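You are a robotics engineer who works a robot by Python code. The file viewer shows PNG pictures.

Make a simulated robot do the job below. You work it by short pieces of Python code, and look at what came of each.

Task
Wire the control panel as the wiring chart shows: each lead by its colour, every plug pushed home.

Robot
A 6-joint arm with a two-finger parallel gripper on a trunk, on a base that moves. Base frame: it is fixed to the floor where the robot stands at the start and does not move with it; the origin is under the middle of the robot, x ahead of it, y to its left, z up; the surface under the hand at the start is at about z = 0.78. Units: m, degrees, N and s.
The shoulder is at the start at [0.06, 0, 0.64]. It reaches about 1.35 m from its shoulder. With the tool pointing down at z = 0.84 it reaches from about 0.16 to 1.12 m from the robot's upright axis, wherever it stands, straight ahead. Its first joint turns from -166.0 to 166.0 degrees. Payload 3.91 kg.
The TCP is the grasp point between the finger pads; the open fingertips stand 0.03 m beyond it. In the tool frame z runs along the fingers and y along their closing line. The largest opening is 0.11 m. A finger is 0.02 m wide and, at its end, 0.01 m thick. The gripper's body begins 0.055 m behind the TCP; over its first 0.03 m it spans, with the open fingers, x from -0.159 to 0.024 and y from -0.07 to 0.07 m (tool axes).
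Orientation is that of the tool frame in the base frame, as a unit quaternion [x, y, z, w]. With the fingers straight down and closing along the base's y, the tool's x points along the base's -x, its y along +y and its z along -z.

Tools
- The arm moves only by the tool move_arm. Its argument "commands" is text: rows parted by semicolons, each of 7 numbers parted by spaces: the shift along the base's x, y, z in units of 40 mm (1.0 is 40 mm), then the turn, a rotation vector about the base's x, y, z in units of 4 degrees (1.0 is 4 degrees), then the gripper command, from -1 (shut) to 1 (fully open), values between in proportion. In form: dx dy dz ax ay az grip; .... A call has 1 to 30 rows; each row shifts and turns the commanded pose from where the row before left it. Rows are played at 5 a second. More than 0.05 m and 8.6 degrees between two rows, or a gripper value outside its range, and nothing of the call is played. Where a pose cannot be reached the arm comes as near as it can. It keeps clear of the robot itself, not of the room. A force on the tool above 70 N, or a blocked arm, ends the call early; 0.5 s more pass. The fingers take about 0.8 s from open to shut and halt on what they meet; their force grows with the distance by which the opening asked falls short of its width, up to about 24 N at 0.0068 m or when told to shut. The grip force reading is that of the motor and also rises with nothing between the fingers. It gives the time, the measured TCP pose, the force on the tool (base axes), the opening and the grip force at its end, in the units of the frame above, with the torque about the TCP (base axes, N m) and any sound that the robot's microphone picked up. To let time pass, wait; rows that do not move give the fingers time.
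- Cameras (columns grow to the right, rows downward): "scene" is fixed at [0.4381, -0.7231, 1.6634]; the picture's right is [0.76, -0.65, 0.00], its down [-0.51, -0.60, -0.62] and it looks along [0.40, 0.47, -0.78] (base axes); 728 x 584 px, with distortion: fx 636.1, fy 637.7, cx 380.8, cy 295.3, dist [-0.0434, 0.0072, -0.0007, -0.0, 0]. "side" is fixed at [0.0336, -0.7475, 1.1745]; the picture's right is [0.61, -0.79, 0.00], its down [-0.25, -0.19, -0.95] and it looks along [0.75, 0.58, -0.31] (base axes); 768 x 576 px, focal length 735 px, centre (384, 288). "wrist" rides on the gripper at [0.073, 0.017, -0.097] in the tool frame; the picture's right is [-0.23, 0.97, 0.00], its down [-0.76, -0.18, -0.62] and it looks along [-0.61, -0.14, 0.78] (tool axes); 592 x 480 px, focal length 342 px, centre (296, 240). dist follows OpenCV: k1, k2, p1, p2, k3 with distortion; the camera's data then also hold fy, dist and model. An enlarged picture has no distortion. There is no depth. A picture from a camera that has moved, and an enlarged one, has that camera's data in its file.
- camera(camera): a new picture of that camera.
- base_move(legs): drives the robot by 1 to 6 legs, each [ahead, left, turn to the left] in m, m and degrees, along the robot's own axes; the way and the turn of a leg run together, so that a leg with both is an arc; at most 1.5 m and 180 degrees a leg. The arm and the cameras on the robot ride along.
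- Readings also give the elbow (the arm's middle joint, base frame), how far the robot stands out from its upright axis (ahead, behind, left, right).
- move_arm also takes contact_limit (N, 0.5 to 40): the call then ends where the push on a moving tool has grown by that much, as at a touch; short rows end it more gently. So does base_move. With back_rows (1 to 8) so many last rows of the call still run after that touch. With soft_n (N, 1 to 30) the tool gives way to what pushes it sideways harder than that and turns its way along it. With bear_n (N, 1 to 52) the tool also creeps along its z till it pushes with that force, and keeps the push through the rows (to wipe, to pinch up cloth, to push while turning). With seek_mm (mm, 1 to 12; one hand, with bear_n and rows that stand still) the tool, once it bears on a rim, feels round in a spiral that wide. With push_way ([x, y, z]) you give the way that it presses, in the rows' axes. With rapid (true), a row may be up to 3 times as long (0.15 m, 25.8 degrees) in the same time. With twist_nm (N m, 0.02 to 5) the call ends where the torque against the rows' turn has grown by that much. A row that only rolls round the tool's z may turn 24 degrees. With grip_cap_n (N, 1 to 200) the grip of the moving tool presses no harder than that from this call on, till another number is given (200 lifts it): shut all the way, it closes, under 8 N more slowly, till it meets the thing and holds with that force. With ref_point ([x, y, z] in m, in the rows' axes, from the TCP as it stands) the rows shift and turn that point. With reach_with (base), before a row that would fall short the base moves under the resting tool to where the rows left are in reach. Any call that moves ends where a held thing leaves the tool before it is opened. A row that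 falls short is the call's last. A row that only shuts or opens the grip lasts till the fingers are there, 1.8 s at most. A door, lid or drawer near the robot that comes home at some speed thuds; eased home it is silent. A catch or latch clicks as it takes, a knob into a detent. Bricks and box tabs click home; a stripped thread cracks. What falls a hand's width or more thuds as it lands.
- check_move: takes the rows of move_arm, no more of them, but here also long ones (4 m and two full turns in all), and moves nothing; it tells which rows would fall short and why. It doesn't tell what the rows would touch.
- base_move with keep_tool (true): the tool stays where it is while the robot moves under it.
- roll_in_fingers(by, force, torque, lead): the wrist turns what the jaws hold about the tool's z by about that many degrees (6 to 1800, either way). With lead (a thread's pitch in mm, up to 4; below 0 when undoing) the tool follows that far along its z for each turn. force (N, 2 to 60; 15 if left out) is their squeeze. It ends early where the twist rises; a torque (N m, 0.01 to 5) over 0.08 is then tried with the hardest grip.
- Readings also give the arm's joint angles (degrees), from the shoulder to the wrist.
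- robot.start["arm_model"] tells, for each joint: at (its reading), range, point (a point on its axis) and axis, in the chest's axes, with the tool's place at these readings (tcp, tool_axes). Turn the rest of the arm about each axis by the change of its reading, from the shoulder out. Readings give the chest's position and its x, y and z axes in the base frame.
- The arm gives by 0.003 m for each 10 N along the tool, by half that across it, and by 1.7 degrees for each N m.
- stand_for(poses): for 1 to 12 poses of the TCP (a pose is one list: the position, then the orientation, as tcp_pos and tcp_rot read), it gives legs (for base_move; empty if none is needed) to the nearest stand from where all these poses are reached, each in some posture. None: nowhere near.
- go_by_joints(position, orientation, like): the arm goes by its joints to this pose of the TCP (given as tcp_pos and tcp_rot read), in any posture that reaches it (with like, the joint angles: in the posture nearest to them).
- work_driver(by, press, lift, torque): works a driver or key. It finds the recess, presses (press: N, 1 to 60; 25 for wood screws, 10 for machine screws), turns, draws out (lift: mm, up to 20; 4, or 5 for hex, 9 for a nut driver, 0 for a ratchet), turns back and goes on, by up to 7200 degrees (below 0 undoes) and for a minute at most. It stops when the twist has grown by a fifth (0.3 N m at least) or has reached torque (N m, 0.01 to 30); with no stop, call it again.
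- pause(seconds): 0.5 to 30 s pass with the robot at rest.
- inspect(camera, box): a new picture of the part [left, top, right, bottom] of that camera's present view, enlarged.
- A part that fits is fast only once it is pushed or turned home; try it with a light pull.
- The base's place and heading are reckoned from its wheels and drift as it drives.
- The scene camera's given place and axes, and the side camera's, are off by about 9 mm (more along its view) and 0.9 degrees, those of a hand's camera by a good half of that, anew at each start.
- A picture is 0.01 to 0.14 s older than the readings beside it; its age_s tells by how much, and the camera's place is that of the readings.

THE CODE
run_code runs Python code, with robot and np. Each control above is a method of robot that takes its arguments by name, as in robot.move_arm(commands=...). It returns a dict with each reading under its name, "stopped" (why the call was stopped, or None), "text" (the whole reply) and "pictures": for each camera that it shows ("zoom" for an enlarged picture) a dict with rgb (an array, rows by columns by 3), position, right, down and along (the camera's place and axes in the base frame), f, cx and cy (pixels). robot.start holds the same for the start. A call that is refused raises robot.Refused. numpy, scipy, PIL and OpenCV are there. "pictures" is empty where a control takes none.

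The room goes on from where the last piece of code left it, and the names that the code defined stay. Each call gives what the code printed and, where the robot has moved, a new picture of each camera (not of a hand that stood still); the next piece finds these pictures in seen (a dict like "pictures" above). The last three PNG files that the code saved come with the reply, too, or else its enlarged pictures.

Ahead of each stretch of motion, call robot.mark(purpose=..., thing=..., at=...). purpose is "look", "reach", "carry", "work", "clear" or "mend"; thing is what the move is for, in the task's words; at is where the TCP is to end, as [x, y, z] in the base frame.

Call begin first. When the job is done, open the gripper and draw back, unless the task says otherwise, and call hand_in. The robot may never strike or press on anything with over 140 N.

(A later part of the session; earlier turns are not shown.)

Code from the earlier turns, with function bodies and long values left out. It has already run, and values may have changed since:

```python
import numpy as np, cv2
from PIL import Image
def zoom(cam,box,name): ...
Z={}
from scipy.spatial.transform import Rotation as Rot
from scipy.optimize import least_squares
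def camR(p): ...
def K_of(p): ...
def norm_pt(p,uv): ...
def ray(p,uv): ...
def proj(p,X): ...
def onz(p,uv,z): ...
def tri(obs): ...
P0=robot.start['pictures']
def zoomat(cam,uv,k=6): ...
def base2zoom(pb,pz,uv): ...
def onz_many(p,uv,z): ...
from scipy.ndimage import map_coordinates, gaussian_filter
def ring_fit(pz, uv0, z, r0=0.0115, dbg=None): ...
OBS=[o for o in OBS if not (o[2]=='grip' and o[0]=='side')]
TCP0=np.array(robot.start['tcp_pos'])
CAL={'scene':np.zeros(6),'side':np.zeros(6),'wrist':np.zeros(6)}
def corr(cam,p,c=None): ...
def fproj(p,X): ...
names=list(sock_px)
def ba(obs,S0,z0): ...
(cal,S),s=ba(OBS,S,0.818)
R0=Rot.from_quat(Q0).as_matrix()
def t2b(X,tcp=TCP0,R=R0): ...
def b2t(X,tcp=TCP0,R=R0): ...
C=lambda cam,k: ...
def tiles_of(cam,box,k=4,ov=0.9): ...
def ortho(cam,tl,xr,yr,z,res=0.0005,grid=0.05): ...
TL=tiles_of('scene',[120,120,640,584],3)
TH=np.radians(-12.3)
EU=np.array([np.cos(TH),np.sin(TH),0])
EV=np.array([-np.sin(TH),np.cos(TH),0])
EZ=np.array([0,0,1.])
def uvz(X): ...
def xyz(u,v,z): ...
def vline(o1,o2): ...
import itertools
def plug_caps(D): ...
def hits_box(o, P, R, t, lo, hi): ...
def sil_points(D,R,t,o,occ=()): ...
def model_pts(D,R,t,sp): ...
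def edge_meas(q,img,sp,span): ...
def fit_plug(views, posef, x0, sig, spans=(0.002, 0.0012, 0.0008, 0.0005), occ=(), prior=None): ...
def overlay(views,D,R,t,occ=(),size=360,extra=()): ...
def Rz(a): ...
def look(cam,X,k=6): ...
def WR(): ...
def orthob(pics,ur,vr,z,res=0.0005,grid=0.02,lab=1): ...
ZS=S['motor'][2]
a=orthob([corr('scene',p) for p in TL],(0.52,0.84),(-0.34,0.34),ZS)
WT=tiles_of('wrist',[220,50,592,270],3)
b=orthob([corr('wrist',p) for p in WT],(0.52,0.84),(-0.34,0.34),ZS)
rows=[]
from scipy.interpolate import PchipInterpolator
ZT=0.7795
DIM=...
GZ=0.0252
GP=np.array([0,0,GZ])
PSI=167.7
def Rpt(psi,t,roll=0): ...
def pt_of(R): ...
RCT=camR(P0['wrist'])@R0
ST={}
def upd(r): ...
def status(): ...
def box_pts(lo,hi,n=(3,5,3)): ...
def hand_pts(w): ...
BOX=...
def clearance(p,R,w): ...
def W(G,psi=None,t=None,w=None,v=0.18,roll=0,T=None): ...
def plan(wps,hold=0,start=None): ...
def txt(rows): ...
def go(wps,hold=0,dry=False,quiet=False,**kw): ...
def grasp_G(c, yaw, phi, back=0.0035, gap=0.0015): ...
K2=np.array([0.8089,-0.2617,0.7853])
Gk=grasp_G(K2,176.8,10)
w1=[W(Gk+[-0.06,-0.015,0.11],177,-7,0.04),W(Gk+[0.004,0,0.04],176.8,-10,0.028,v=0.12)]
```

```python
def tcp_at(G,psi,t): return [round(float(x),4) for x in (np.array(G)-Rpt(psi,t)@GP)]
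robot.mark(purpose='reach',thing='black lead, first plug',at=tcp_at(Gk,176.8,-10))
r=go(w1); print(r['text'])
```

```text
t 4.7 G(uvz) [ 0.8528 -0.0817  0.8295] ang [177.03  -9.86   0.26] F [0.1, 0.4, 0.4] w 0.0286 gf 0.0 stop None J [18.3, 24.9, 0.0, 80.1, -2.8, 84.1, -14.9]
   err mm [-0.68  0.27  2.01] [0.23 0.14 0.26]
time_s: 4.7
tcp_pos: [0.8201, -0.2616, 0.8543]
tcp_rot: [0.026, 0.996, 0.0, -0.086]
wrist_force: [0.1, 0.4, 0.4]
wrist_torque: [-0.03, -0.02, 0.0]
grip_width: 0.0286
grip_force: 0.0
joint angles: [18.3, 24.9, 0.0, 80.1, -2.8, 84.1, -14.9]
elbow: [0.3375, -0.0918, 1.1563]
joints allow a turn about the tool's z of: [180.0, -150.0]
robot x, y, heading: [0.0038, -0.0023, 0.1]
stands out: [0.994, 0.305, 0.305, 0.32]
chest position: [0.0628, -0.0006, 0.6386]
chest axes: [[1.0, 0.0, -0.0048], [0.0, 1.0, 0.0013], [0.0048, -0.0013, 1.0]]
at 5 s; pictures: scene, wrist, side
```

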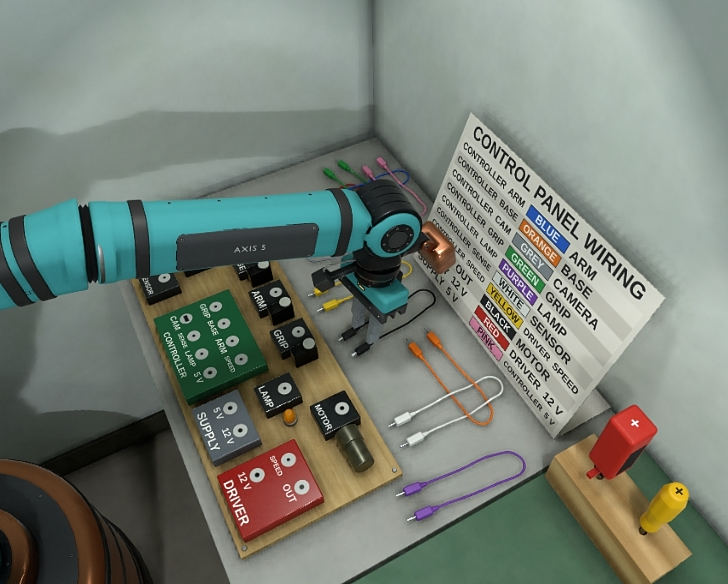

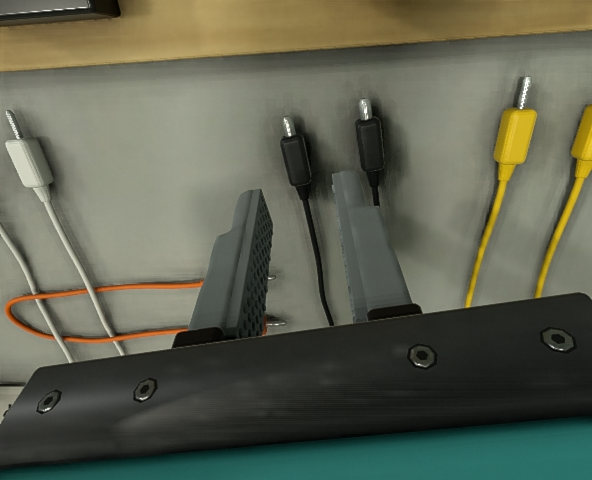

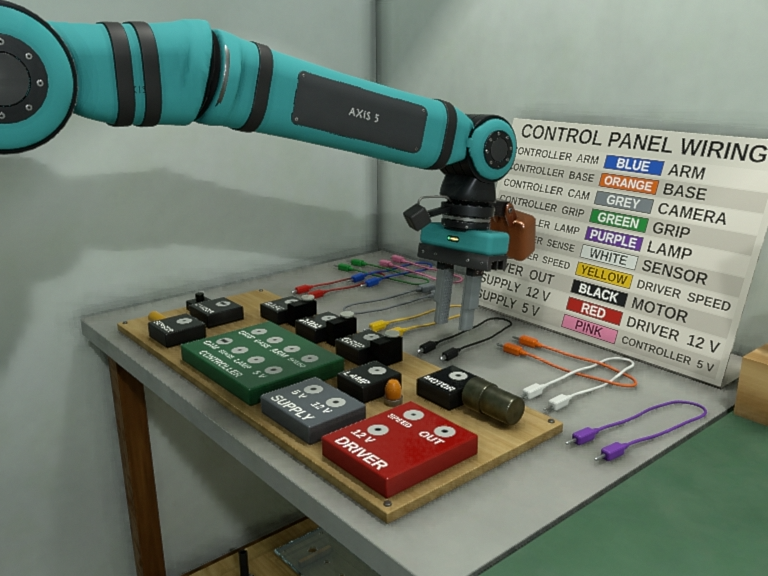

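```python
def finger_occ(w=None):
    w=(ST['r']['grip_width'] if w is None else w)/2; R,p=ST['R'],ST['p']
    return [(R,p,np.array([-.0105,w,-.06]),np.array([.0105,w+.0105,.0303])),(R,p,np.array([-.0105,-w-.0105,-.06]),np.array([.0105,-w,.0303])),
            (R,p,np.array([-.0105,w,-.06]),np.array([.0105,w+.016,.002])),(R,p,np.array([-.0105,-w-.016,-.06]),np.array([.0105,-w,.002])),
            (R,p,np.array([-.025,-.071,-.11]),np.array([.025,.071,-.054]))]
for t0,yaw,ty in [([0.811,-0.2238,0.7853],176.7,'thick'),([0.8089,-0.2617,0.7853],176.8,'thick'),([0.8333,-0.1184,0.7853],168.8,'thin'),([0.826,-0.1556,0.7853],168.8,'thin'),([0.773,-0.401,0.7853],171,'thin')]:
    pf=lambda x:(DIM[ty],Rz(x[3]),x[:3])
    for cams in [('scene','side'),('wrist',)]:
        vs=[look(c,t0,6 if c!='wrist' else 4) for c in cams]
        x,info=fit_plug(vs,pf,t0+[yaw],[0.003,0.003,0.003 if len(cams)>1 else 1e-5,5],spans=(0.003,0.002,0.001,0.0007,0.0005),occ=finger_occ())
        print(cams,x,info['inl'],info['n'])
def draw_fingers(cam,k=6):
    v=look(cam,ST['G'],k); im=v['rgb'].copy(); w=ST['r']['grip_width']/2
    for s in (1,-1):
        for y in (w,w+0.01):
            Q=fproj(v,np.array([[.01,s*y,0],[.01,s*y,.03],[-.01,s*y,.03],[-.01,s*y,0]])@ST['R'].T+ST['p'])
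            cv2.polylines(im,[np.round((Q-0.5)*16).astype(np.int32)],False,(255,255,0),1,cv2.LINE_AA,4)
    return im
a=[draw_fingers('scene'),draw_fingers('side'),draw_fingers('wrist',2.5)]
Image.fromarray(np.hstack([x[x.shape[0]//2-200:x.shape[0]//2+120,x.shape[1]//2-220:x.shape[1]//2+220] for x in a])).resize((1650,400)).save('a.png')
for n in ('arm','base'):
    v=look('scene',S[n]); u,c,rr,med,k=ring_fit(v,fproj(v,S[n]),ZS); print(n,uvz(c),uvz(S[n]),rr,k)
```

```text
('scene', 'side') [  0.8114  -0.2238   0.7853 176.7411] 99 107
('wrist',) [  0.811   -0.2222   0.7853 177.5562] 48 59
('scene', 'side') [  0.8093  -0.2616   0.785  176.3144] 104 108
('wrist',) [  0.8088  -0.2602   0.7853 176.8745] 57 58
('scene', 'side') [  0.8338  -0.1185   0.7855 168.6817] 85 96
('wrist',) [  0.8332  -0.1174   0.7853 167.8151] 15 15
('scene', 'side') [  0.8254  -0.1557   0.7855 166.9476] 81 102
('wrist',) [  0.825   -0.1545   0.7853 167.7139] 46 50
('scene', 'side') [  0.7728  -0.401    0.7852 168.4697] 92 109
('wrist',) [  0.7722  -0.3991   0.7853 166.5336] 53 54
arm [0.7617 0.075  0.8131] [0.7617 0.0748 0.8131] 0.010538855067005441 90
base [0.7621 0.1702 0.8131] [0.7617 0.1697 0.8131] 0.011845977187208935 29
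at 5 s; pictures: a.png
```

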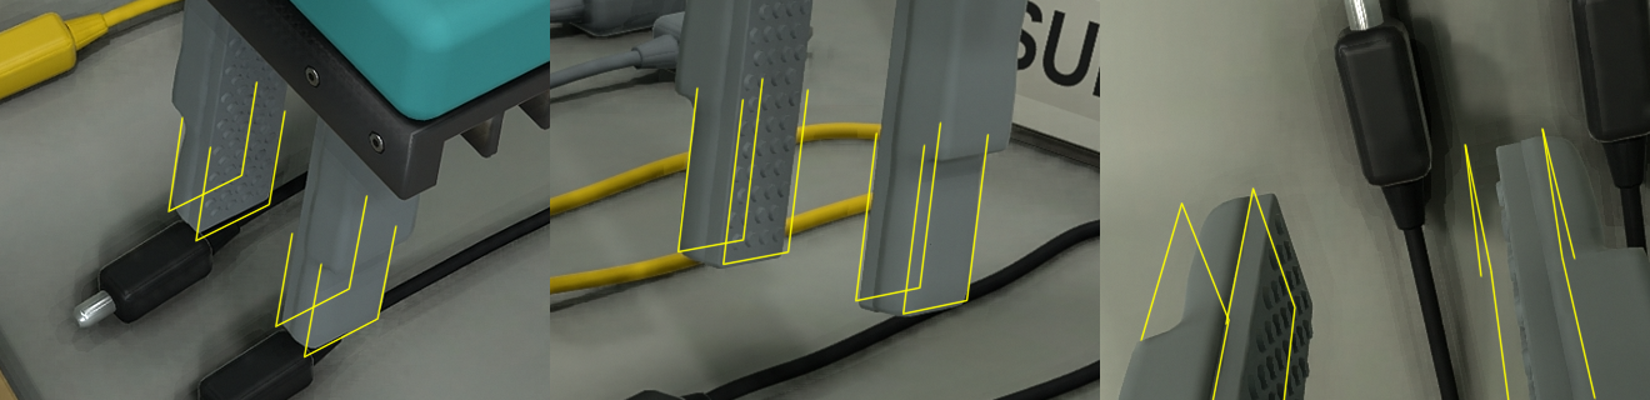

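```python
def rawlook(cam,X,k=6):
    pb=corr(cam,P0[cam]) if cam!='wrist' else WR()
    return zoomat(cam,proj(pb,X)[0],k)
F1={c:rawlook(c,ST['G'],6 if c!='wrist' else 4) for c in ('scene','side','wrist')}
POSE1=(ST['p'].copy(),ST['R'].copy(),ST['r']['grip_width'])
Image.fromarray(cv2.resize(F1['wrist']['rgb'],None,fx=1.5,fy=1.5,interpolation=cv2.INTER_CUBIC)).save('a.png')
Image.fromarray(cv2.resize(F1['scene']['rgb'][142:442,214:514],None,fx=3,fy=3,interpolation=cv2.INTER_CUBIC)).save('b.png')
Image.fromarray(cv2.resize(F1['side']['rgb'][138:388,234:534],None,fx=3,fy=3,interpolation=cv2.INTER_CUBIC)).save('c.png')
print(b2t(F1['wrist']['position'],ST['p'],ST['R']),b2t(P0['wrist']['position']))
```

```text
[ 0.0724  0.0187 -0.0951] [ 0.0723  0.0175 -0.0965]
at 5 s; pictures: a.png, b.png, c.png
```

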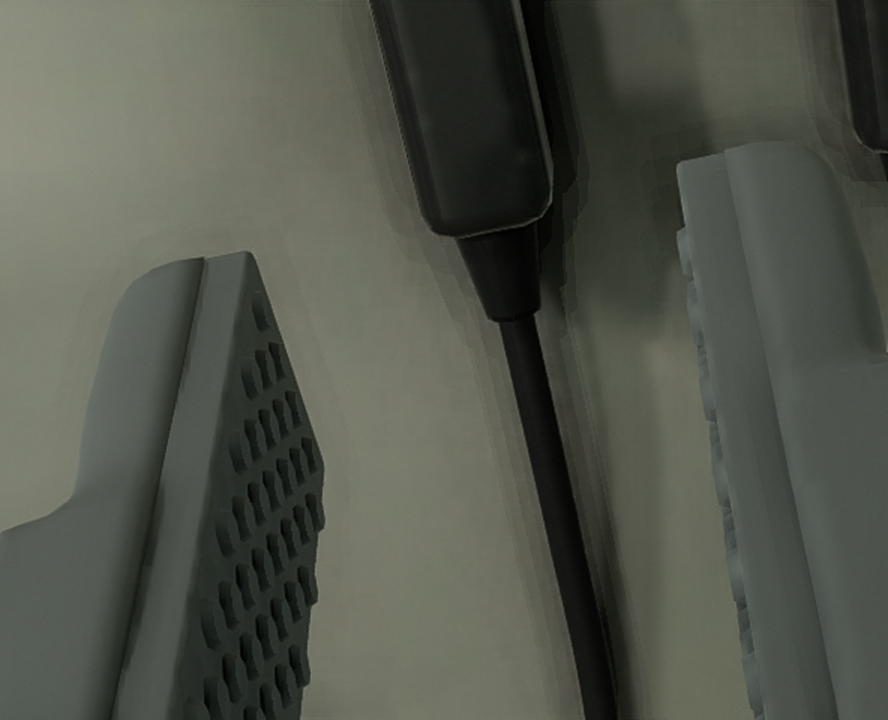

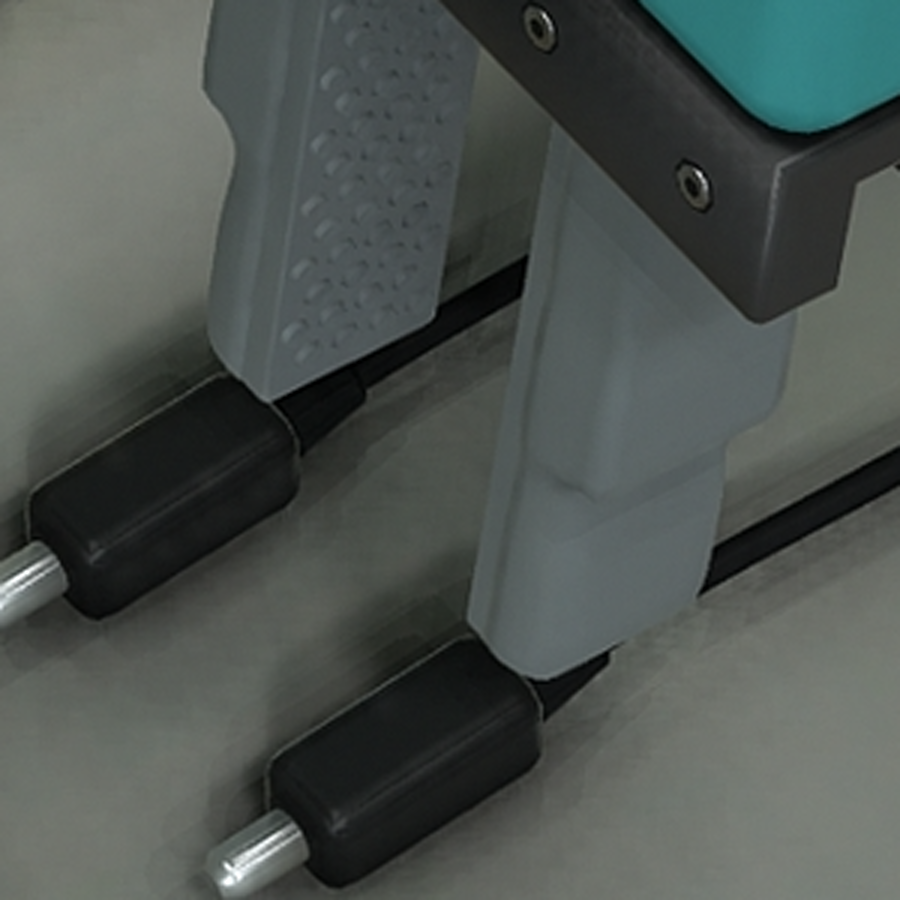

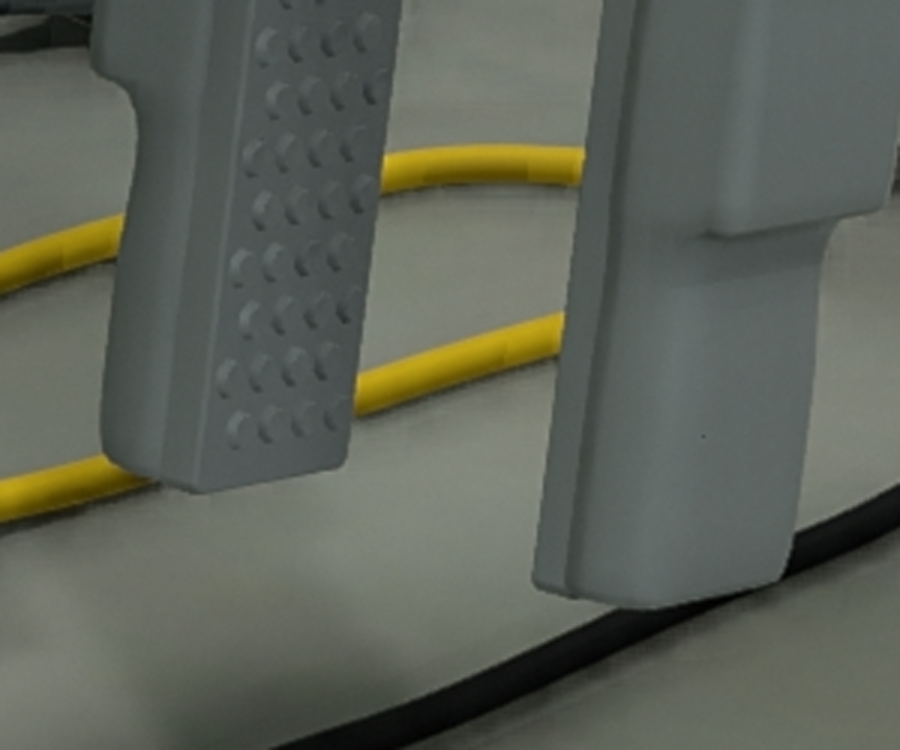

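```python
r=robot.camera(camera='wrist'); print(r.keys()); print(r['text']); 
pw=r['pictures']['wrist']; print(pw['position'],F1['wrist']['position'],ST['r']['pictures']['wrist']['position'],ST['p'])
print(pt_of(camR(pw).T@RCT),ST['a'])
```

```text
dict_keys(['stopped', 'text', 'taken', 'pictures'])
taken
Traceback (most recent call last):
  File "code18", line 3, in <module>
    pw=r['pictures']['wrist']; print(pw['position'],F1['wrist']['position'],ST['r']['pictures']['wrist']['position'],ST['p'])
                                                                            ~~~~~~~~~~~~~~~~~~~^^^^^^^^^
KeyError: 'wrist'
at 5 s; pictures: none, as the robot has not moved
```

```python
print(ST['r']['pictures'].keys())
CT=b2t(P0['wrist']['position'])
Rn=camR(pw).T@RCT; pn=pw['position']-Rn@CT
print(pw['position'],F1['wrist']['position'],seen['wrist']['position'] if 'wrist' in seen else None)
print(pn,ST['p'],pt_of(Rn),ST['a'],pw['age_s'])
print(RCT,CT)
```

```text
dict_keys([])
[ 0.7661 -0.2396  0.9603] [ 0.7661 -0.2396  0.9603] [ 0.7661 -0.2396  0.9603]
[ 0.8198 -0.2601  0.8529] [ 0.8201 -0.2616  0.8543] [176.9821  -9.8511   0.0597] [177.0314  -9.8633   0.2562] 0.107
[[-0.2261  0.9741  0.0025]
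 [-0.7613 -0.1751 -0.6243]
 [-0.6077 -0.1431  0.7812]] [ 0.0723  0.0175 -0.0965]
at 5 s; pictures: none, as the robot has not moved
```

```python
r=robot.check_move(commands='0 0 0 0 0 0 -0.49'); print(r.keys(), r['text'])
r=robot.pause(seconds=0.5); print(r['text'])
pw=robot.camera(camera='wrist')['pictures']['wrist']; Rn=camR(pw).T@RCT; print(pw['position']-Rn@CT,Rot.from_matrix(Rn).as_quat())
```

```text
dict_keys(['stopped', 'text', 'every row is in reach', 'pictures']) every row is in reach
time_s: 5.2
tcp_pos: [0.8202, -0.2617, 0.8543]
tcp_rot: [0.026, 0.996, 0.0, -0.086]
wrist_force: [-0.3, 0.5, 0.5]
mean force: [0.04, -0.07, 0.02]
wrist_torque: [-0.01, 0.01, 0.03]
grip_width: 0.0286
grip_force: 0.1
joint angles: [18.3, 24.9, 0.0, 80.1, -2.8, 84.1, -14.9]
elbow: [0.3375, -0.0918, 1.1563]
robot x, y, heading: [0.0038, -0.0023, 0.1]
stands out: [0.994, 0.305, 0.305, 0.32]
chest position: [0.0628, -0.0006, 0.6386]
chest axes: [[1.0, 0.0, -0.0048], [0.0, 1.0, 0.0013], [0.0048, -0.0013, 1.0]]
[ 0.8199 -0.2601  0.8529] [ 0.0263  0.996   0.0018 -0.0859]
at 5 s; pictures: scene, wrist, side
```

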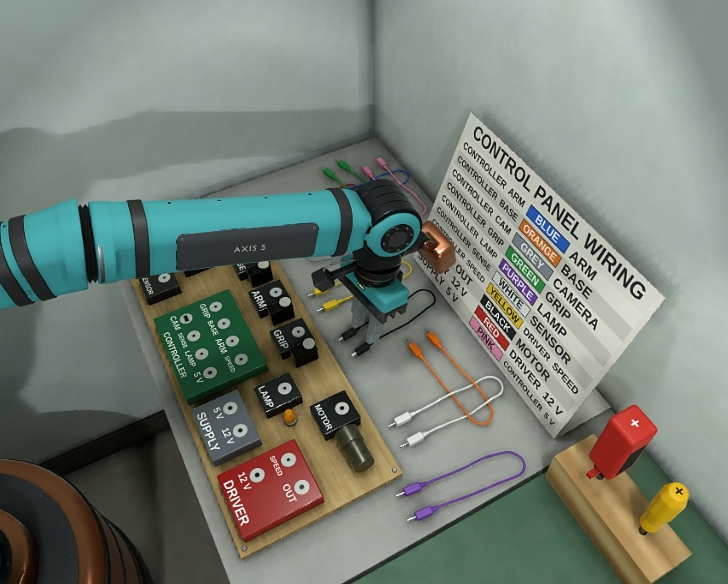

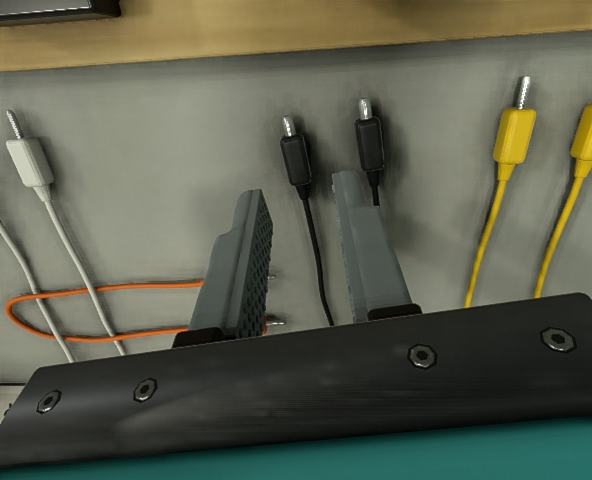

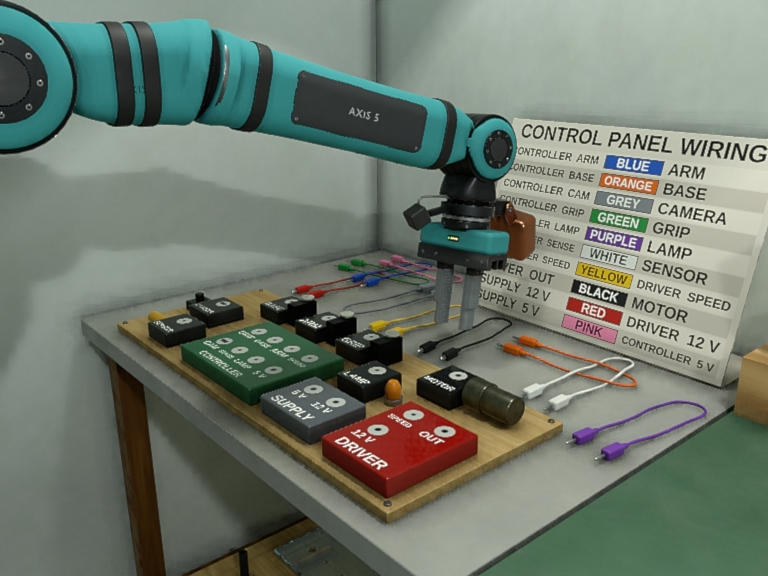

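```python
strip=lambda p:{a:b for a,b in p.items() if a!='rgb'}
FO=[] # cam, picture, pose index, sx, sy, pixel
for sx,sy,u in [(1,-1,(249,249)),(-1,-1,(326,468)),(1,1,(677,162))]: FO.append(('wrist',strip(F1['wrist']),1,sx,sy,np.array(u)/1.5))
for sx,sy,u in [(1,1,(272,404)),(-1,1,(436,320)),(1,-1,(467,622))]: FO.append(('scene',strip(F1['scene']),1,sx,sy,np.array(u)/3+[214,142]))
for sx,sy,u in [(1,1,(198,494)),(-1,1,(346,467)),(1,-1,(531,585))]: FO.append(('side',strip(F1['side']),1,sx,sy,np.array(u)/3+[234,138]))
for k,cam,sx,sy,u in [('f1','side',1,1,(259,311)),('f1','side',-1,1,(386,284)),('f2','side',1,-1,(268,432)),('k3','wrist',1,1,(171,90)),('k3','wrist',-1,1,(170,205))]: FO.append((cam,strip(Z[k]),0,sx,sy,np.array(u,float)))
TO=[];TP=[]
for t0,yaw,ty in [([0.811,-0.2238,0.7853],176.7,'thick'),([0.8089,-0.2617,0.7853],176.8,'thick'),([0.826,-0.1556,0.7853],168,'thin'),([0.773,-0.401,0.7853],168.5,'thin')]:
    pf=lambda x:(DIM[ty],Rz(x[3]),x[:3])
    for cam in ('scene','side','wrist'):
        raw=rawlook(cam,t0,6 if cam!='wrist' else 4); v=corr(cam,raw)
        x,info=fit_plug([v],pf,t0+[yaw],[0.003,0.003,1e-5,5 if cam=='wrist' else 0.5],spans=(0.003,0.002,0.001,0.0007,0.0005),occ=finger_occ())
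        TO.append((cam,strip(raw),len(TP),fproj(v,x[:3])))
    TP.append(t0)
camposes=[(np.array(P0['wrist']['position']),camR(P0['wrist'])),(np.array(F1['wrist']['position']),camR(F1['wrist']))]
tcpposes=[(TCP0,R0,0.11),POSE1]
def ba2():
    n=len(names)
    def un(x):
        cal={k:x[6*i:6*i+6] for i,k in enumerate(['scene','side','wrist'])}
        S_={m:np.array([x[19+2*i],x[20+2*i],x[18]]) for i,m in enumerate(names)}; o=19+2*n
        T=x[o:o+12].reshape(4,3); o+=12; mount=x[o:o+6]; dl=x[o+6]; dp=x[o+7:o+13].reshape(2,3)
        return cal,S_,T,mount,dl,dp
    def f(x):
        cal,S_,T,mount,dl,dp=un(x); r=[]
        def cc(cam,p,i):
            q=corr(cam,p,cal[cam])
            if cam=='wrist': q['position']=q['position']+dp[i]
            return q
        for cam,p,m,u in OBS: r+=list((fproj(cc(cam,p,0),S_[m])-u)/0.3)
        for cam,p,i,u in TO: r+=list((fproj(cc(cam,p,1),T[i])-u)/1.5)
        for cam,p,i,sx,sy,u in FO:
            R=camposes[i][1].T@RCT@Rot.from_rotvec(mount[3:]).as_matrix(); t=camposes[i][0]+dp[i]-R@(CT+mount[:3])
            r+=list((fproj(cc(cam,p,i),R@np.array([.01*sx,sy*(tcpposes[i][2]/2+dl),.03])+t)-u)/(2. if cam=='wrist' else 1.))
        for k,s,a in [('scene',0.006,0.009),('side',0.006,0.009),('wrist',0.003,0.005)]: r+=list(cal[k][:3]/s)+list(cal[k][3:]/a)
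        r+=list((CT+mount[:3]-[0.073,0.017,-0.097])/0.0003)+list(mount[3:]/0.002)+[dl/0.001]+list(dp.ravel()/SDP)
        return np.array(r)
    x0=np.r_[CAL['scene'],CAL['side'],CAL['wrist'],ZS,np.concatenate([S[m][:2] for m in names]),np.ravel(TP),np.zeros(13)]
    s=least_squares(f,x0,loss='soft_l1',x_scale=0.001); return un(s.x),s
for SDP in (1e-5,0.001):
    (cal,S_,T,mount,dl,dp),s=ba2()
    print('SDP',SDP,'cost',s.cost,cal,'mount',mount,'dl',dl,'dp',dp,'shift',S_['motor']-S['motor'],T[1],sep='\n ')
    print(np.round(s.fun[2*len(OBS):],1))
```

```text
SDP
 1e-05
 cost
 34.049131659506656
 {'scene': array([ 0.0104, -0.0025,  0.0012, -0.0022, -0.0038, -0.0082]), 'side': array([ 0.0047, -0.0006,  0.0005, -0.0022,  0.0071, -0.0051]), 'wrist': array([-0.0019, -0.0032, -0.002 , -0.0031,  0.0003,  0.0061])}
 mount
 [ 0.0007 -0.0005 -0.0005  0.0021  0.0003 -0.0011]
 dl
 0.0008598726284219989
 dp
 [[-0.  0.  0.]
 [ 0. -0. -0.]]
 shift
 [-0.0017  0.0001  0.    ]
 [ 0.8075 -0.2612  0.7859]
[-0.3 -0.6 -3.6  0.3 -0.6  0.5 -1.4  0.1 -3.7  0.5 -0.5  1.6  0.4  0.  -8.2 -0.3 -0.3  0.1 -0.8 -0.1  0.3  0.2 -0.   0.2  0.7 -0.9 -0.1  1.   0.2 -0.5 -1.7
  0.1  2.  -0.5  0.4  0.1  0.2 -0.1  2.9 -0.8  0.9  0.8 -0.9 -0.4  3.8 -0.1 -0.3  0.4  0.7 -1.2 -0.2 -1.5  1.7 -0.4  0.2 -0.2 -0.4 -0.9  0.8 -0.1  0.1 -0.2
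  0.8 -0.6 -0.6 -1.1 -0.7 -0.6  0.1  1.2  0.1 -0.1  0.   1.   0.1 -0.6  0.9 -0.   0.   0.   0.  -0.  -0. ]
SDP
 0.001
 cost
 32.83147894282635
 {'scene': array([ 0.009 , -0.0027, -0.0006, -0.0017, -0.006 , -0.0108]), 'side': array([ 0.0018, -0.0005, -0.0009, -0.0021,  0.0036, -0.006 ]), 'wrist': array([-0.0017, -0.0033, -0.0022, -0.0029,  0.0027,  0.0035])}
 mount
 [ 0.0007 -0.0005 -0.0005  0.0016  0.0003 -0.0003]
 dl
 0.0008756528287945938
 dp
 [[-0.0006  0.0006  0.0002]
 [ 0.0004 -0.0005 -0.0003]]
 shift
 [-0.0017 -0.0002 -0.0003]
 [ 0.8079 -0.2617  0.7855]
[-0.3 -0.6 -3.6  0.3 -0.6  0.5 -1.4  0.1 -3.7  0.5 -0.5  1.6  0.5  0.1 -8.1 -0.3 -0.2  0.1 -0.7 -0.1  0.4  0.1  0.   0.1  0.7 -0.6  0.2  1.   0.1 -0.6 -1.8
  0.2  1.7 -0.5  0.6  0.1  0.2 -0.1  2.6 -0.9  1.   0.7 -1.5 -0.4  2.6 -0.1 -0.3  0.3  0.5 -1.4 -0.3 -1.8  1.5 -0.5 -0.1 -0.2 -0.7 -1.2  0.3 -0.1 -0.2 -0.2
  0.4 -0.7 -0.6 -1.1 -0.7 -0.6  0.5  0.7  0.1 -0.1 -0.   0.8  0.1 -0.2  0.9 -0.6  0.6  0.2  0.4 -0.5 -0.3]
at 5 s; pictures: 163_zoom.png, 164_zoom.png, 166_zoom.png
```

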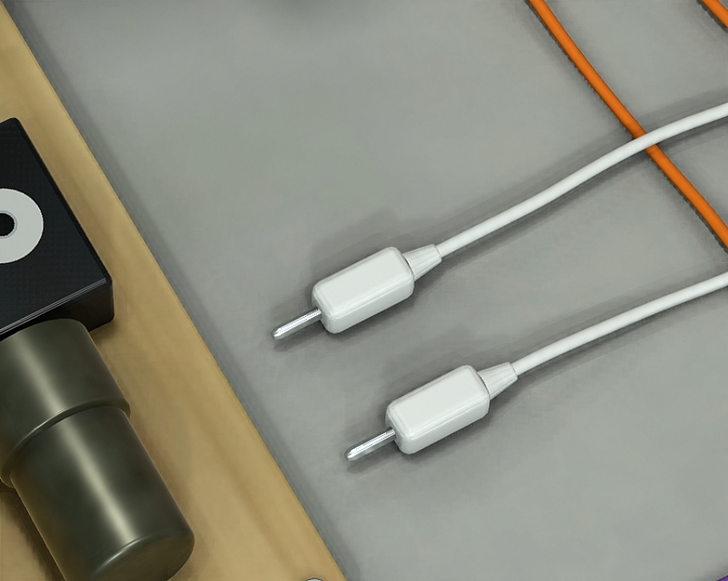

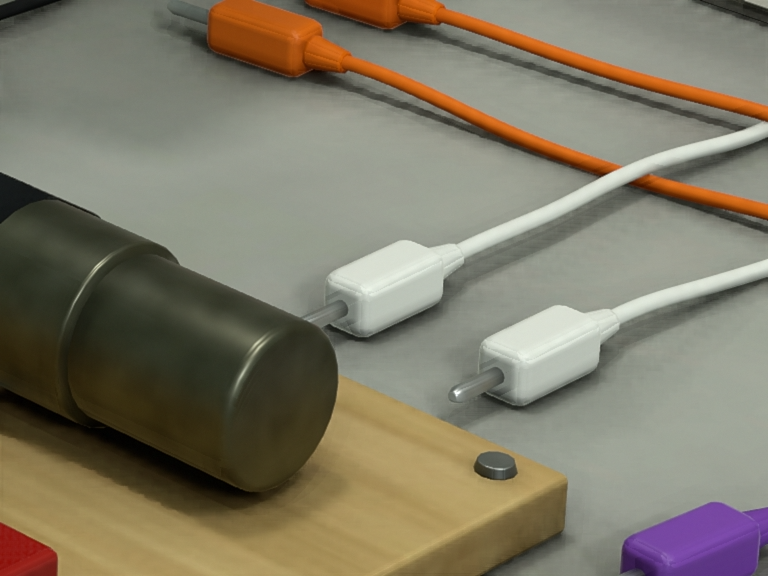

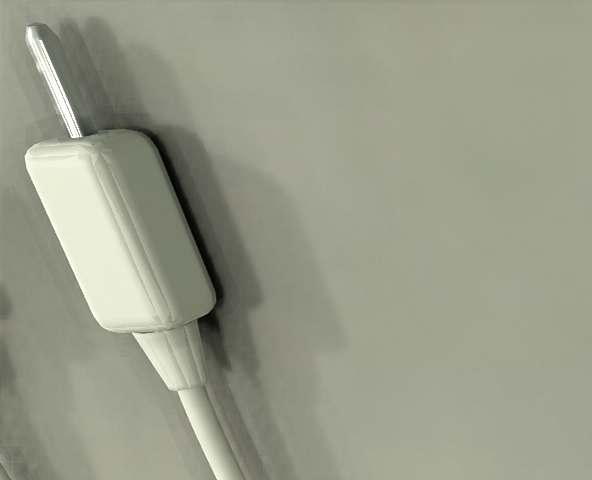

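```python
SDP=1e-5; (cal,S_,T,mount,dl,dp),s=ba2()
CAL.update(cal); sh=uvz(S_['motor']-S['motor']); S=S_; ZS=S['motor'][2]
CT=CT+mount[:3]; RCT=RCT@Rot.from_rotvec(mount[3:]).as_matrix()
d=S['ccam']-S['c5v']; print(np.degrees(np.arctan2(d[1],d[0])),sh,ZS)
BOX={k:(a+sh[0],b+sh[0],c+sh[1],d+sh[1],z) for k,(a,b,c,d,z) in BOX.items()}
def upd(r):
    if r is not None: ST['r']=r
    pw=robot.camera(camera='wrist')['pictures']['wrist']; ST['pw']=pw
    ST['R']=camR(pw).T@RCT; ST['p']=pw['position']-ST['R']@CT
    ST['G']=ST['p']+ST['R']@GP; ST['a']=pt_of(ST['R'])
def WR(): return corr('wrist',ST['pw'])
upd(None)
def fit_lying(t0,yaw,ty,cams=('scene','side'),name='a.png',free=False,spans=(0.003,0.002,0.001,0.0007,0.0005)):
    vs=[look(c,t0,6 if c!='wrist' else 4) for c in cams]; occ=finger_occ()
    pf=lambda x:(DIM[ty],Rz(x[3])@Rot.from_euler('yx',x[4:6],degrees=True).as_matrix(),x[:3])
    x,info=fit_plug(vs,pf,list(t0)+[yaw,0,0],[0.003,0.003,0.003 if free else 0.0001,5]+([5,5] if free else [0.05,0.05]),spans=spans,occ=occ)
    print('plug',x,'uvz',uvz(x[:3]),info['inl'],'/',info['n'])
    im=overlay(vs,*pf(x),occ=occ,size=260)
    if name: Image.fromarray(im).save(name)
    return x
x=fit_lying([0.8075,-0.2612,0.7855],176.8,'thick',('scene','side','wrist'),free=True)
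ZP=0.7855
Gk=grasp_G([x[0],x[1],ZP],x[3],10)
r=go([W(Gk,x[3],-10,0.026,v=0.06)])
r=robot.move_arm(commands='0 0 0 0 0 0 -1',grip_cap_n=8); upd(r); ST['w']=0; status()
```

```text
77.96242828038233 [-0.0016 -0.0003  0.    ] 0.8131846865431746
plug [  0.8073  -0.2611   0.7851 177.0363  -0.2911  -0.0072] uvz [ 0.8444 -0.0831  0.7851] 158 / 166
t 6.5 G(uvz) [ 0.8479 -0.0836  0.7883] ang [177.16 -10.1    0.07] F [0.3, 0.2, -0.1] w 0.0268 gf 0.0 stop None J [18.6, 25.4, 0.0, 83.6, -2.8, 80.3, -14.9]
   err mm [ 0.09 -1.03  0.66] [ 0.12 -0.1   0.07]
t 8.0 G(uvz) [ 0.8488 -0.0845  0.7886] ang [176.77 -10.25  -0.25] F [0.3, 0.6, 1.6] w 0.0115 gf 7.9 stop None J [18.6, 25.6, 0.0, 83.4, -2.6, 80.7, -14.8]
    mean force: [-0.04, 0.1, 0.49]
at 8 s; pictures: scene, wrist, side, a.png
```

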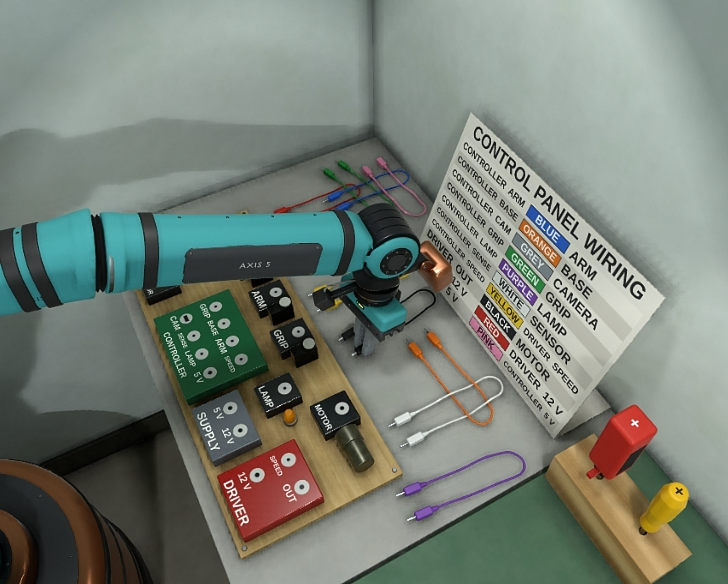

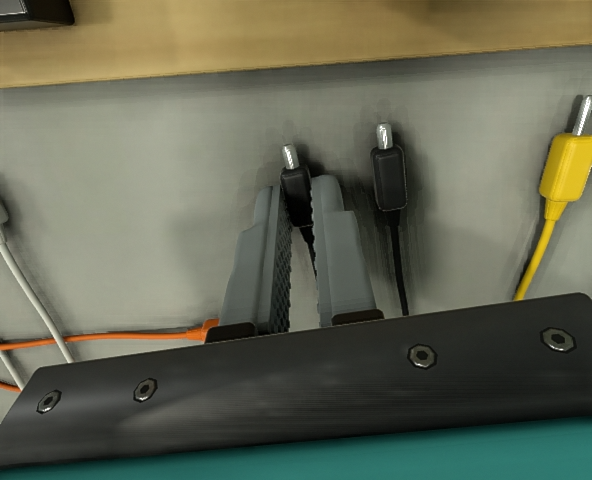

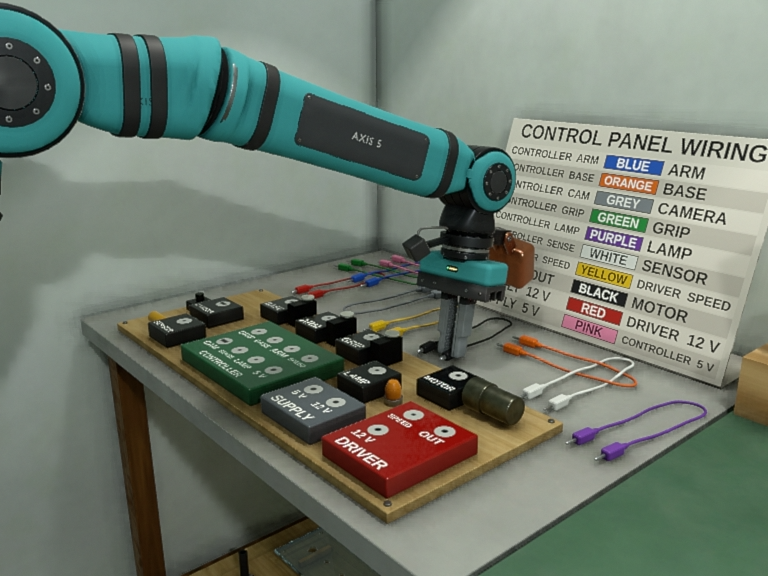

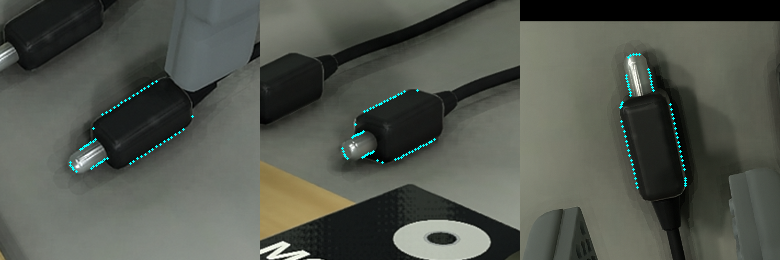

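```python
def fit2(views,posef,x0,sig,extra=None,spans=(0.002,0.0012,0.0008,0.0005),xinit=None):
    xp=np.array(x0,float); x=xp.copy() if xinit is None else np.array(xinit,float); sig=np.array(sig,float)
    imgs=[gaussian_filter(np.sqrt(v['rgb'].astype(float)*255),(0.9,0.9,0)) for v in views]
    for span in spans:
        M=[]
        for v,im in zip(views,imgs):
            D,R,t,occ=posef(x,v); sp=sil_points(D,R,t,v['position'],occ)
            if len(sp)<2: continue
            u,n,s_,ok=edge_meas(v,im,sp,span)
            if ok.sum()<2: continue
            M.append((v,[q for q,k in zip(sp,ok) if k],u[ok],n[ok],s_[ok]))
        def f(x):
            out=[]
            for v,sp,u,n,s_ in M:
                D,R,t,_=posef(x,v); out.append(((fproj(v,model_pts(D,R,t,sp))-u)*n).sum(1)/s_/0.12)
            return np.concatenate(out)
        fs=max(1,span/0.0005)
        def g(x):
            r=f(x); r=np.sign(r)*fs*np.sqrt(np.log1p((r/fs)**2))*0.5
            return np.r_[r,(x-xp)/sig,extra(x) if extra else []]
        s=least_squares(g,x,x_scale=sig); x=s.x
    r=np.abs(f(x))*0.12; k=0; per={}
    for v,sp,*_ in M: per[v['name']]='%d/%d'%((r[k:k+len(sp)]<0.25).sum(),len(sp)); k+=len(sp)
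    return x,dict(per=per,inl=int((r<0.25).sum()),n=len(r),sd=np.sqrt(np.diag(np.linalg.pinv(s.jac.T@s.jac))))
def local_pose(x):
    # x: front-face centre in the tool frame (3), angle a from tool z toward tool x, yaw, roll
    a=np.radians(x[3]); d=np.array([np.sin(a),0,np.cos(a)]); y=np.array([0,1.,0])
    R=np.array([d,y,np.cross(d,y)]).T@Rot.from_euler('zx',x[4:6],degrees=True).as_matrix()
    return R,np.array(x[:3])
HP={}
def box_occ(): 
    Rb=np.array([EU,EV,EZ]).T
    return [(Rb,np.zeros(3),np.array([a,c,0.7]),np.array([b,d,z-0.0002])) for a,b,c,d,z in BOX.values()]
def inhand(ty,F,a,rings=(),cams=('scene','side','wrist'),name='a.png',tries=((0,0,0),),spans=(0.0025,0.0015,0.001,0.0007,0.0005),show=True):
    D=DIM[ty]; R,p=ST['R'],ST['p']; Fw=p+R@F; vs=[]
    for c in cams:
        v=look(c,Fw,6 if c!='wrist' else 3.5); v['name']=c; vs.append(v)
    RO=[]
    for n in rings:
        v=look('wrist',S[n],4); u,c,rr,med,k=ring_fit(v,fproj(v,S[n]),ZS,r0=0.0105)
        ok=k>=30 and abs(rr-0.0105)<0.0004
        if show: print('  ring',n,np.round(uvz(c-S[n])*1000,2),round(rr*1000,2),k,ok)
        if ok: RO.append((v,S[n],u))
    fo=finger_occ(); bo=box_occ()
    def pf(x,v):
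        Rl,Fl=local_pose(x); dp=0 if v['name']=='wrist' else x[6:9]
        return D,R@Rl,p+dp+R@(Fl-Rl[:,0]*D['hl']),[(a_,b_+dp,c_,d_) for a_,b_,c_,d_ in fo]+bo
    def ex(x):
        return np.concatenate([(fproj(v,X-x[6:9])-u)/(v['f']/np.linalg.norm(X-v['position']))/0.00012 for v,X,u in RO]+[np.zeros(0)])
    x0=np.r_[F[0],0,F[2],a,0,0,0,0,0]; best=None
    for dx,dz,da in tries:
        x,info=fit2(vs,pf,x0,[0.004,0.0004,0.004,8,1,2,0.0007,0.0007,0.0007],ex,spans,xinit=x0+np.r_[dx,0,dz,da,0,0,0,0,0])
        if best is None or info['inl']>best[1]['inl']: best=(x,info)
    x,info=best; Rl,Fl=local_pose(x)
    HP.update(ty=ty,x=x,Rl=Rl,Fl=Fl,a=x[3],dp=x[6:9],tipl=Fl+Rl[:,0]*D['lp'],Fw=p+x[6:9]+R@Fl,Rw=R@Rl,vs=vs)
    HP['tipw']=HP['Fw']+HP['Rw'][:,0]*D['lp']
    corner=max((np.array([s*0.01,0,0.03])-Fl)@Rl[:,0] for s in (1,-1))
    if show:
        print('  inhand F',np.round(Fl*1000,2),'a,yaw,roll',np.round(x[3:6],1),'dp',np.round(uvz(x[6:9])*1000,2),info['per'],'sd',np.round(info['sd'][[0,2]]*1000,2),round(info['sd'][3],2))
        print('  tip uvz',uvz(HP['tipw']),'axis',uvz(HP['Rw'][:,0]),'finger gap mm',round(-corner*1000,1),'g',round((Fl-GP)@Rl[:,0]*1000,1))
    if name: Image.fromarray(np.hstack([overlay([v],*pf(x,v)[:3],occ=pf(x,v)[3],size=300) for v in vs])).save(name)
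    return x
h=Rz(x[3])[:,0]; Fl=ST['R'].T@(x[:3]+h*0.0125-ST['p']); print(Fl)
xh=inhand('thick',Fl,80)
```

```text
[0.0157 0.002  0.0316]
  inhand F [15.17  0.04 30.97] a,yaw,roll [79.9  0.3 -0.7] dp [-1.03  2.11 -0.36] {'scene': '33/35', 'side': '41/48', 'wrist': '27/29'} sd [0.28 0.61] 0.56
  tip uvz [ 0.8225 -0.0863  0.7853] axis [-0.9882 -0.1534  0.0034] finger gap mm 5.3 g 15.9
at 8 s; pictures: a.png
```

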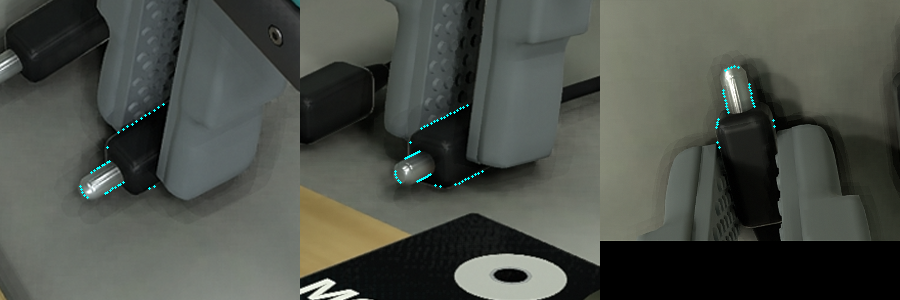

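```python
LOG=[]
def setpose(G,a):
    ST['G']=np.array(G,float); ST['a']=np.array(a,float); ST['R']=Rpt(*a); ST['p']=ST['G']-ST['R']@GP
def readings():
    r=ST['r']; pw=robot.camera(camera='wrist')['pictures']['wrist']; ST['pw']=pw
    R1=camR(pw).T@RCT; G1=pw['position']-R1@CT+R1@GP
    R2=Rot.from_quat(r['tcp_rot']).as_matrix(); G2=np.array(r['tcp_pos'])+R2@GP
    return G1,pt_of(R1),G2,pt_of(R2)
def upd(r,aim=None):
    ST['r']=r; G1,a1,G2,a2=readings()
    if aim is not None: setpose(aim[:3],aim[3:6])
    ST['d']=(uvz(G1-ST['G'])*1000,uvz(G2-ST['G'])*1000,(a1+a2)/2-ST['a']); LOG.append((ST['G'].copy(),ST['a'].copy())+ST['d'])
def resync():
    G1,a1,G2,a2=readings(); setpose((G1+G2)/2,(a1+a2)/2)
def wfix(p):
    q=dict(p); R=RCT@ST['R'].T; q['position']=ST['p']+ST['R']@CT; q['right'],q['down'],q['along']=R; return corr('wrist',q)
def WR(): return wfix(ST['pw'])
def look(cam,X,k=6):
    if cam=='wrist': return wfix(zoomat(cam,proj(WR(),X)[0],k))
    return corr(cam,zoomat(cam,proj(corr(cam,P0[cam]),X)[0],k))
def status():
    r=ST['r']; d=ST['d']
    print('t',r['time_s'],'G',uvz(ST['G']),np.round(ST['a'],1),'| read-cmd',np.round(d[0],1),np.round(d[1],1),np.round(d[2],1),'| F',np.round(uvz(np.array(r.get('mean force',r['wrist_force']),float)),1),'w',r['grip_width'],'gf',r['grip_force'],('STOP '+str(r['stopped'])) if r['stopped'] else '')
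    for l in r['text'].split('\n'):
        if any(k in l for k in ('sound','heard','click','thud','short','touch')): print('   ',l)
def go(wps,hold=0,dry=False,force=False,**kw):
    pl=plan(wps,hold); rows=pl['rows']
    bad={k:v for k,v in pl['cl'].items() if v[0]<(0.0003 if k=='finger' else 0.008)}
    if dry: print(len(rows),'rows',pl['cl']); return pl
    if bad and not force: raise Exception('clearance %s'%bad)
    for i in range(0,len(rows),30):
        r=robot.move_arm(commands=txt(rows[i:i+30]),**kw)
        if r['stopped']: break
    ST['w']=pl['end'][6]; upd(r,pl['end']); status()
    if r['stopped']: resync(); print('   resynced to',uvz(ST['G']),ST['a'])
    return r
def grip(w,cap=None,n=1):
    kw={} if cap is None else dict(grip_cap_n=cap)
    r=robot.move_arm(commands='; '.join(['0 0 0 0 0 0 %.4f'%(w/0.055-1)]*n),**kw); ST['w']=w; upd(r); status(); return r
setpose(ST['G']+HP['dp'],[176.97,-10.15,-0.05])
def pivot_path(Fl,a0,ty,wall,t0=30,t1=27,psi=None,depth=None,over=0.0015,n=3):
    # wall: point on the top edge of a box side that faces the hand's copper side
    psi=PSI if psi is None else psi; D=DIM[ty]; h=Rz(psi)[:,0]
    depth=(0.005 if ty!='thin' else 0.007) if depth is None else depth
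    Tc=np.array(wall)-h*D['rp']-EZ*depth
    d=np.array([np.sin(np.radians(a0)),0,np.cos(np.radians(a0))]); nn=np.array([-d[2],0,d[0]])
    Cc=np.array([-0.0005,0,0.026]); rel=Fl+d*(D['lp']-D['rp'])-Cc; L=rel@d; e=rel@nn
    out=[]
    for s in np.linspace(0,1,n+1):
        p=np.radians((a0-t0)*(1-s)); t=t0+(t1-t0)*s
        dw=h*np.sin(p)-EZ*np.cos(p); nw=-h*np.cos(p)-EZ*np.sin(p)
        out.append((Tc-L*dw-e*nw+h*over*s+Rpt(psi,t)@(GP-Cc),t))
    return out,h
PSI=167.9
pv,h=pivot_path(HP['Fl'],HP['a'],'thick',xyz(BOX['motor'][1],-0.180,ZS))
for g,t in pv: print(uvz(g),t)
robot.mark(purpose='carry',thing='black lead, first plug',at=tcp_at(pv[0][0],PSI,30))
G=ST['G']
r=go([W(G+xyz(-0.004,-0.004,0.022),176,-4,v=0.08),W(pv[0][0]+xyz(0.016,0.02,0.006),PSI+1,25),W(pv[0][0]-h*0.003,PSI,30,v=0.06)])
xh=inhand('thick',HP['Fl'],HP['a'],rings=['motor'])
```

```text
[ 0.7956 -0.1799  0.8252] 30.0
[ 0.7897 -0.18    0.8292] 29.0
[ 0.7829 -0.18    0.8315] 28.0
[ 0.7757 -0.18    0.8318] 27.0
t 10.4 G [ 0.7986 -0.1799  0.8252] [167.9  30.    0. ] | read-cmd [ 1.9 -0.6 -0.2] [ 1.2 -2.3  0.7] [-0.2 -0.2 -0.3] | F [-0.7 -0.2  0. ] w 0.0114 gf 8.6 
  ring motor [-0.17 -0.31  0.  ] 10.55 90 True
  inhand F [15.21 -0.07 31.77] a,yaw,roll [81.3 -0.2 -0.3] dp [0.09 0.31 0.06] {'scene': '2/2', 'side': '27/27', 'wrist': '24/24'} sd [0.3  0.63] 1.08
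  tip uvz [ 0.7813 -0.1798  0.8059] axis [-0.78   -0.0064 -0.6257] finger gap mm 5.4 g 16.0
at 11 s; pictures: scene, wrist, side, a.png
```

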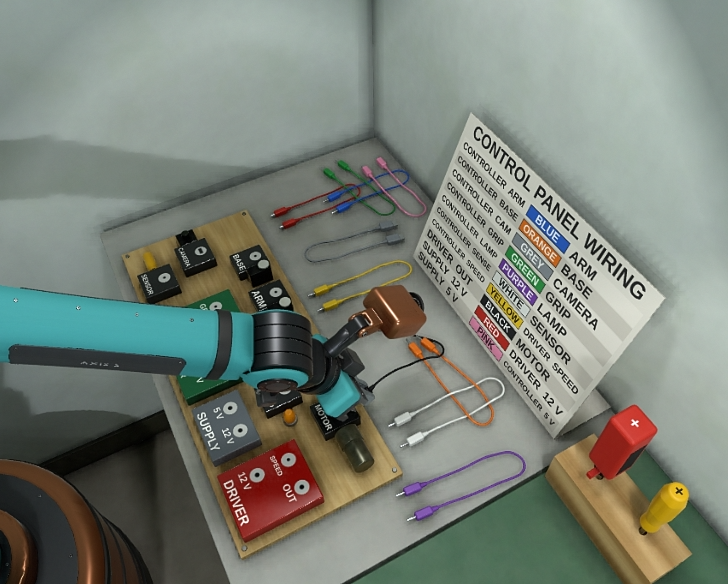

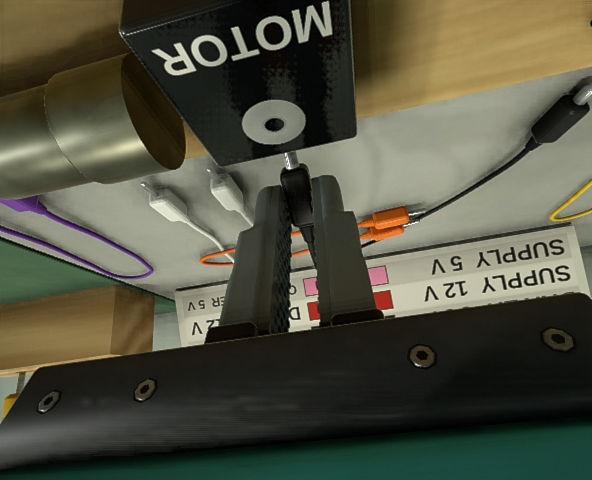

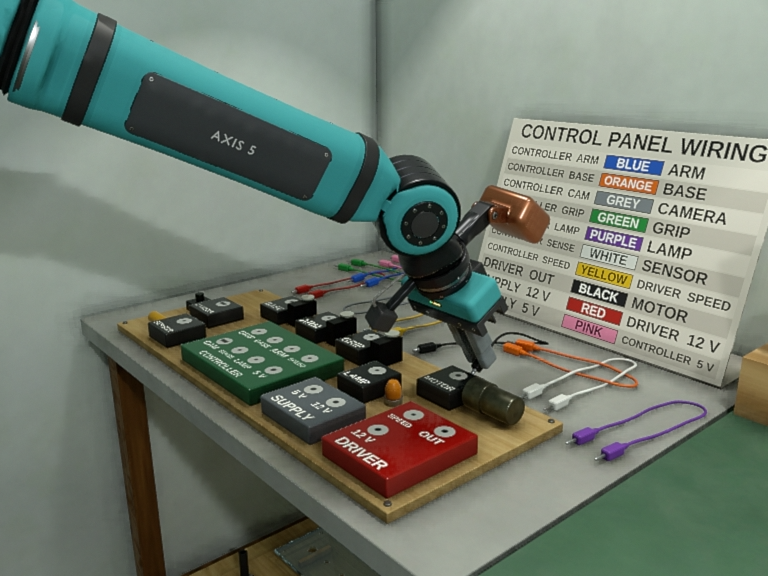

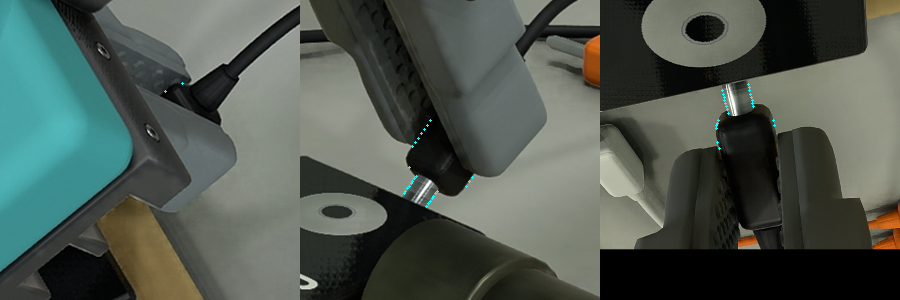

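```python
robot.mark(purpose='work',thing='black plug: tip it upright in the fingers',at=tcp_at(pv[-1][0],PSI,27))
r=go([W(g,PSI,t,v=0.022) for g,t in pv],hold=0)
xh=inhand('thick',np.array([0.0058,0,0.0405]),30,rings=['motor'],tries=((0,0,0),(0.002,-0.001,8),(0.004,-0.002,16)))
```

```text
t 12.5 G [ 0.7757 -0.18    0.8318] [167.9  27.    0. ] | read-cmd [ 0.8 -0.6  0.4] [ 0.8 -2.5  1. ] [-0.1  0.2 -0.1] | F [ 2.  -0.6  1.2] w 0.0118 gf 9.0 
  ring motor [-0.38  0.12  0.  ] 10.46 90 True
  inhand F [ 5.02 -0.12 35.48] a,yaw,roll [48.7 -0.8  0.3] dp [ 0.05 -0.06  0.28] {'scene': '6/6', 'side': '6/12', 'wrist': '23/27'} sd [0.43 0.53] 0.83
  tip uvz [ 0.7724 -0.1803  0.8117] axis [-0.3701 -0.0155 -0.9289] finger gap mm -0.1 g 10.6
at 13 s; pictures: scene, wrist, side, a.png
```

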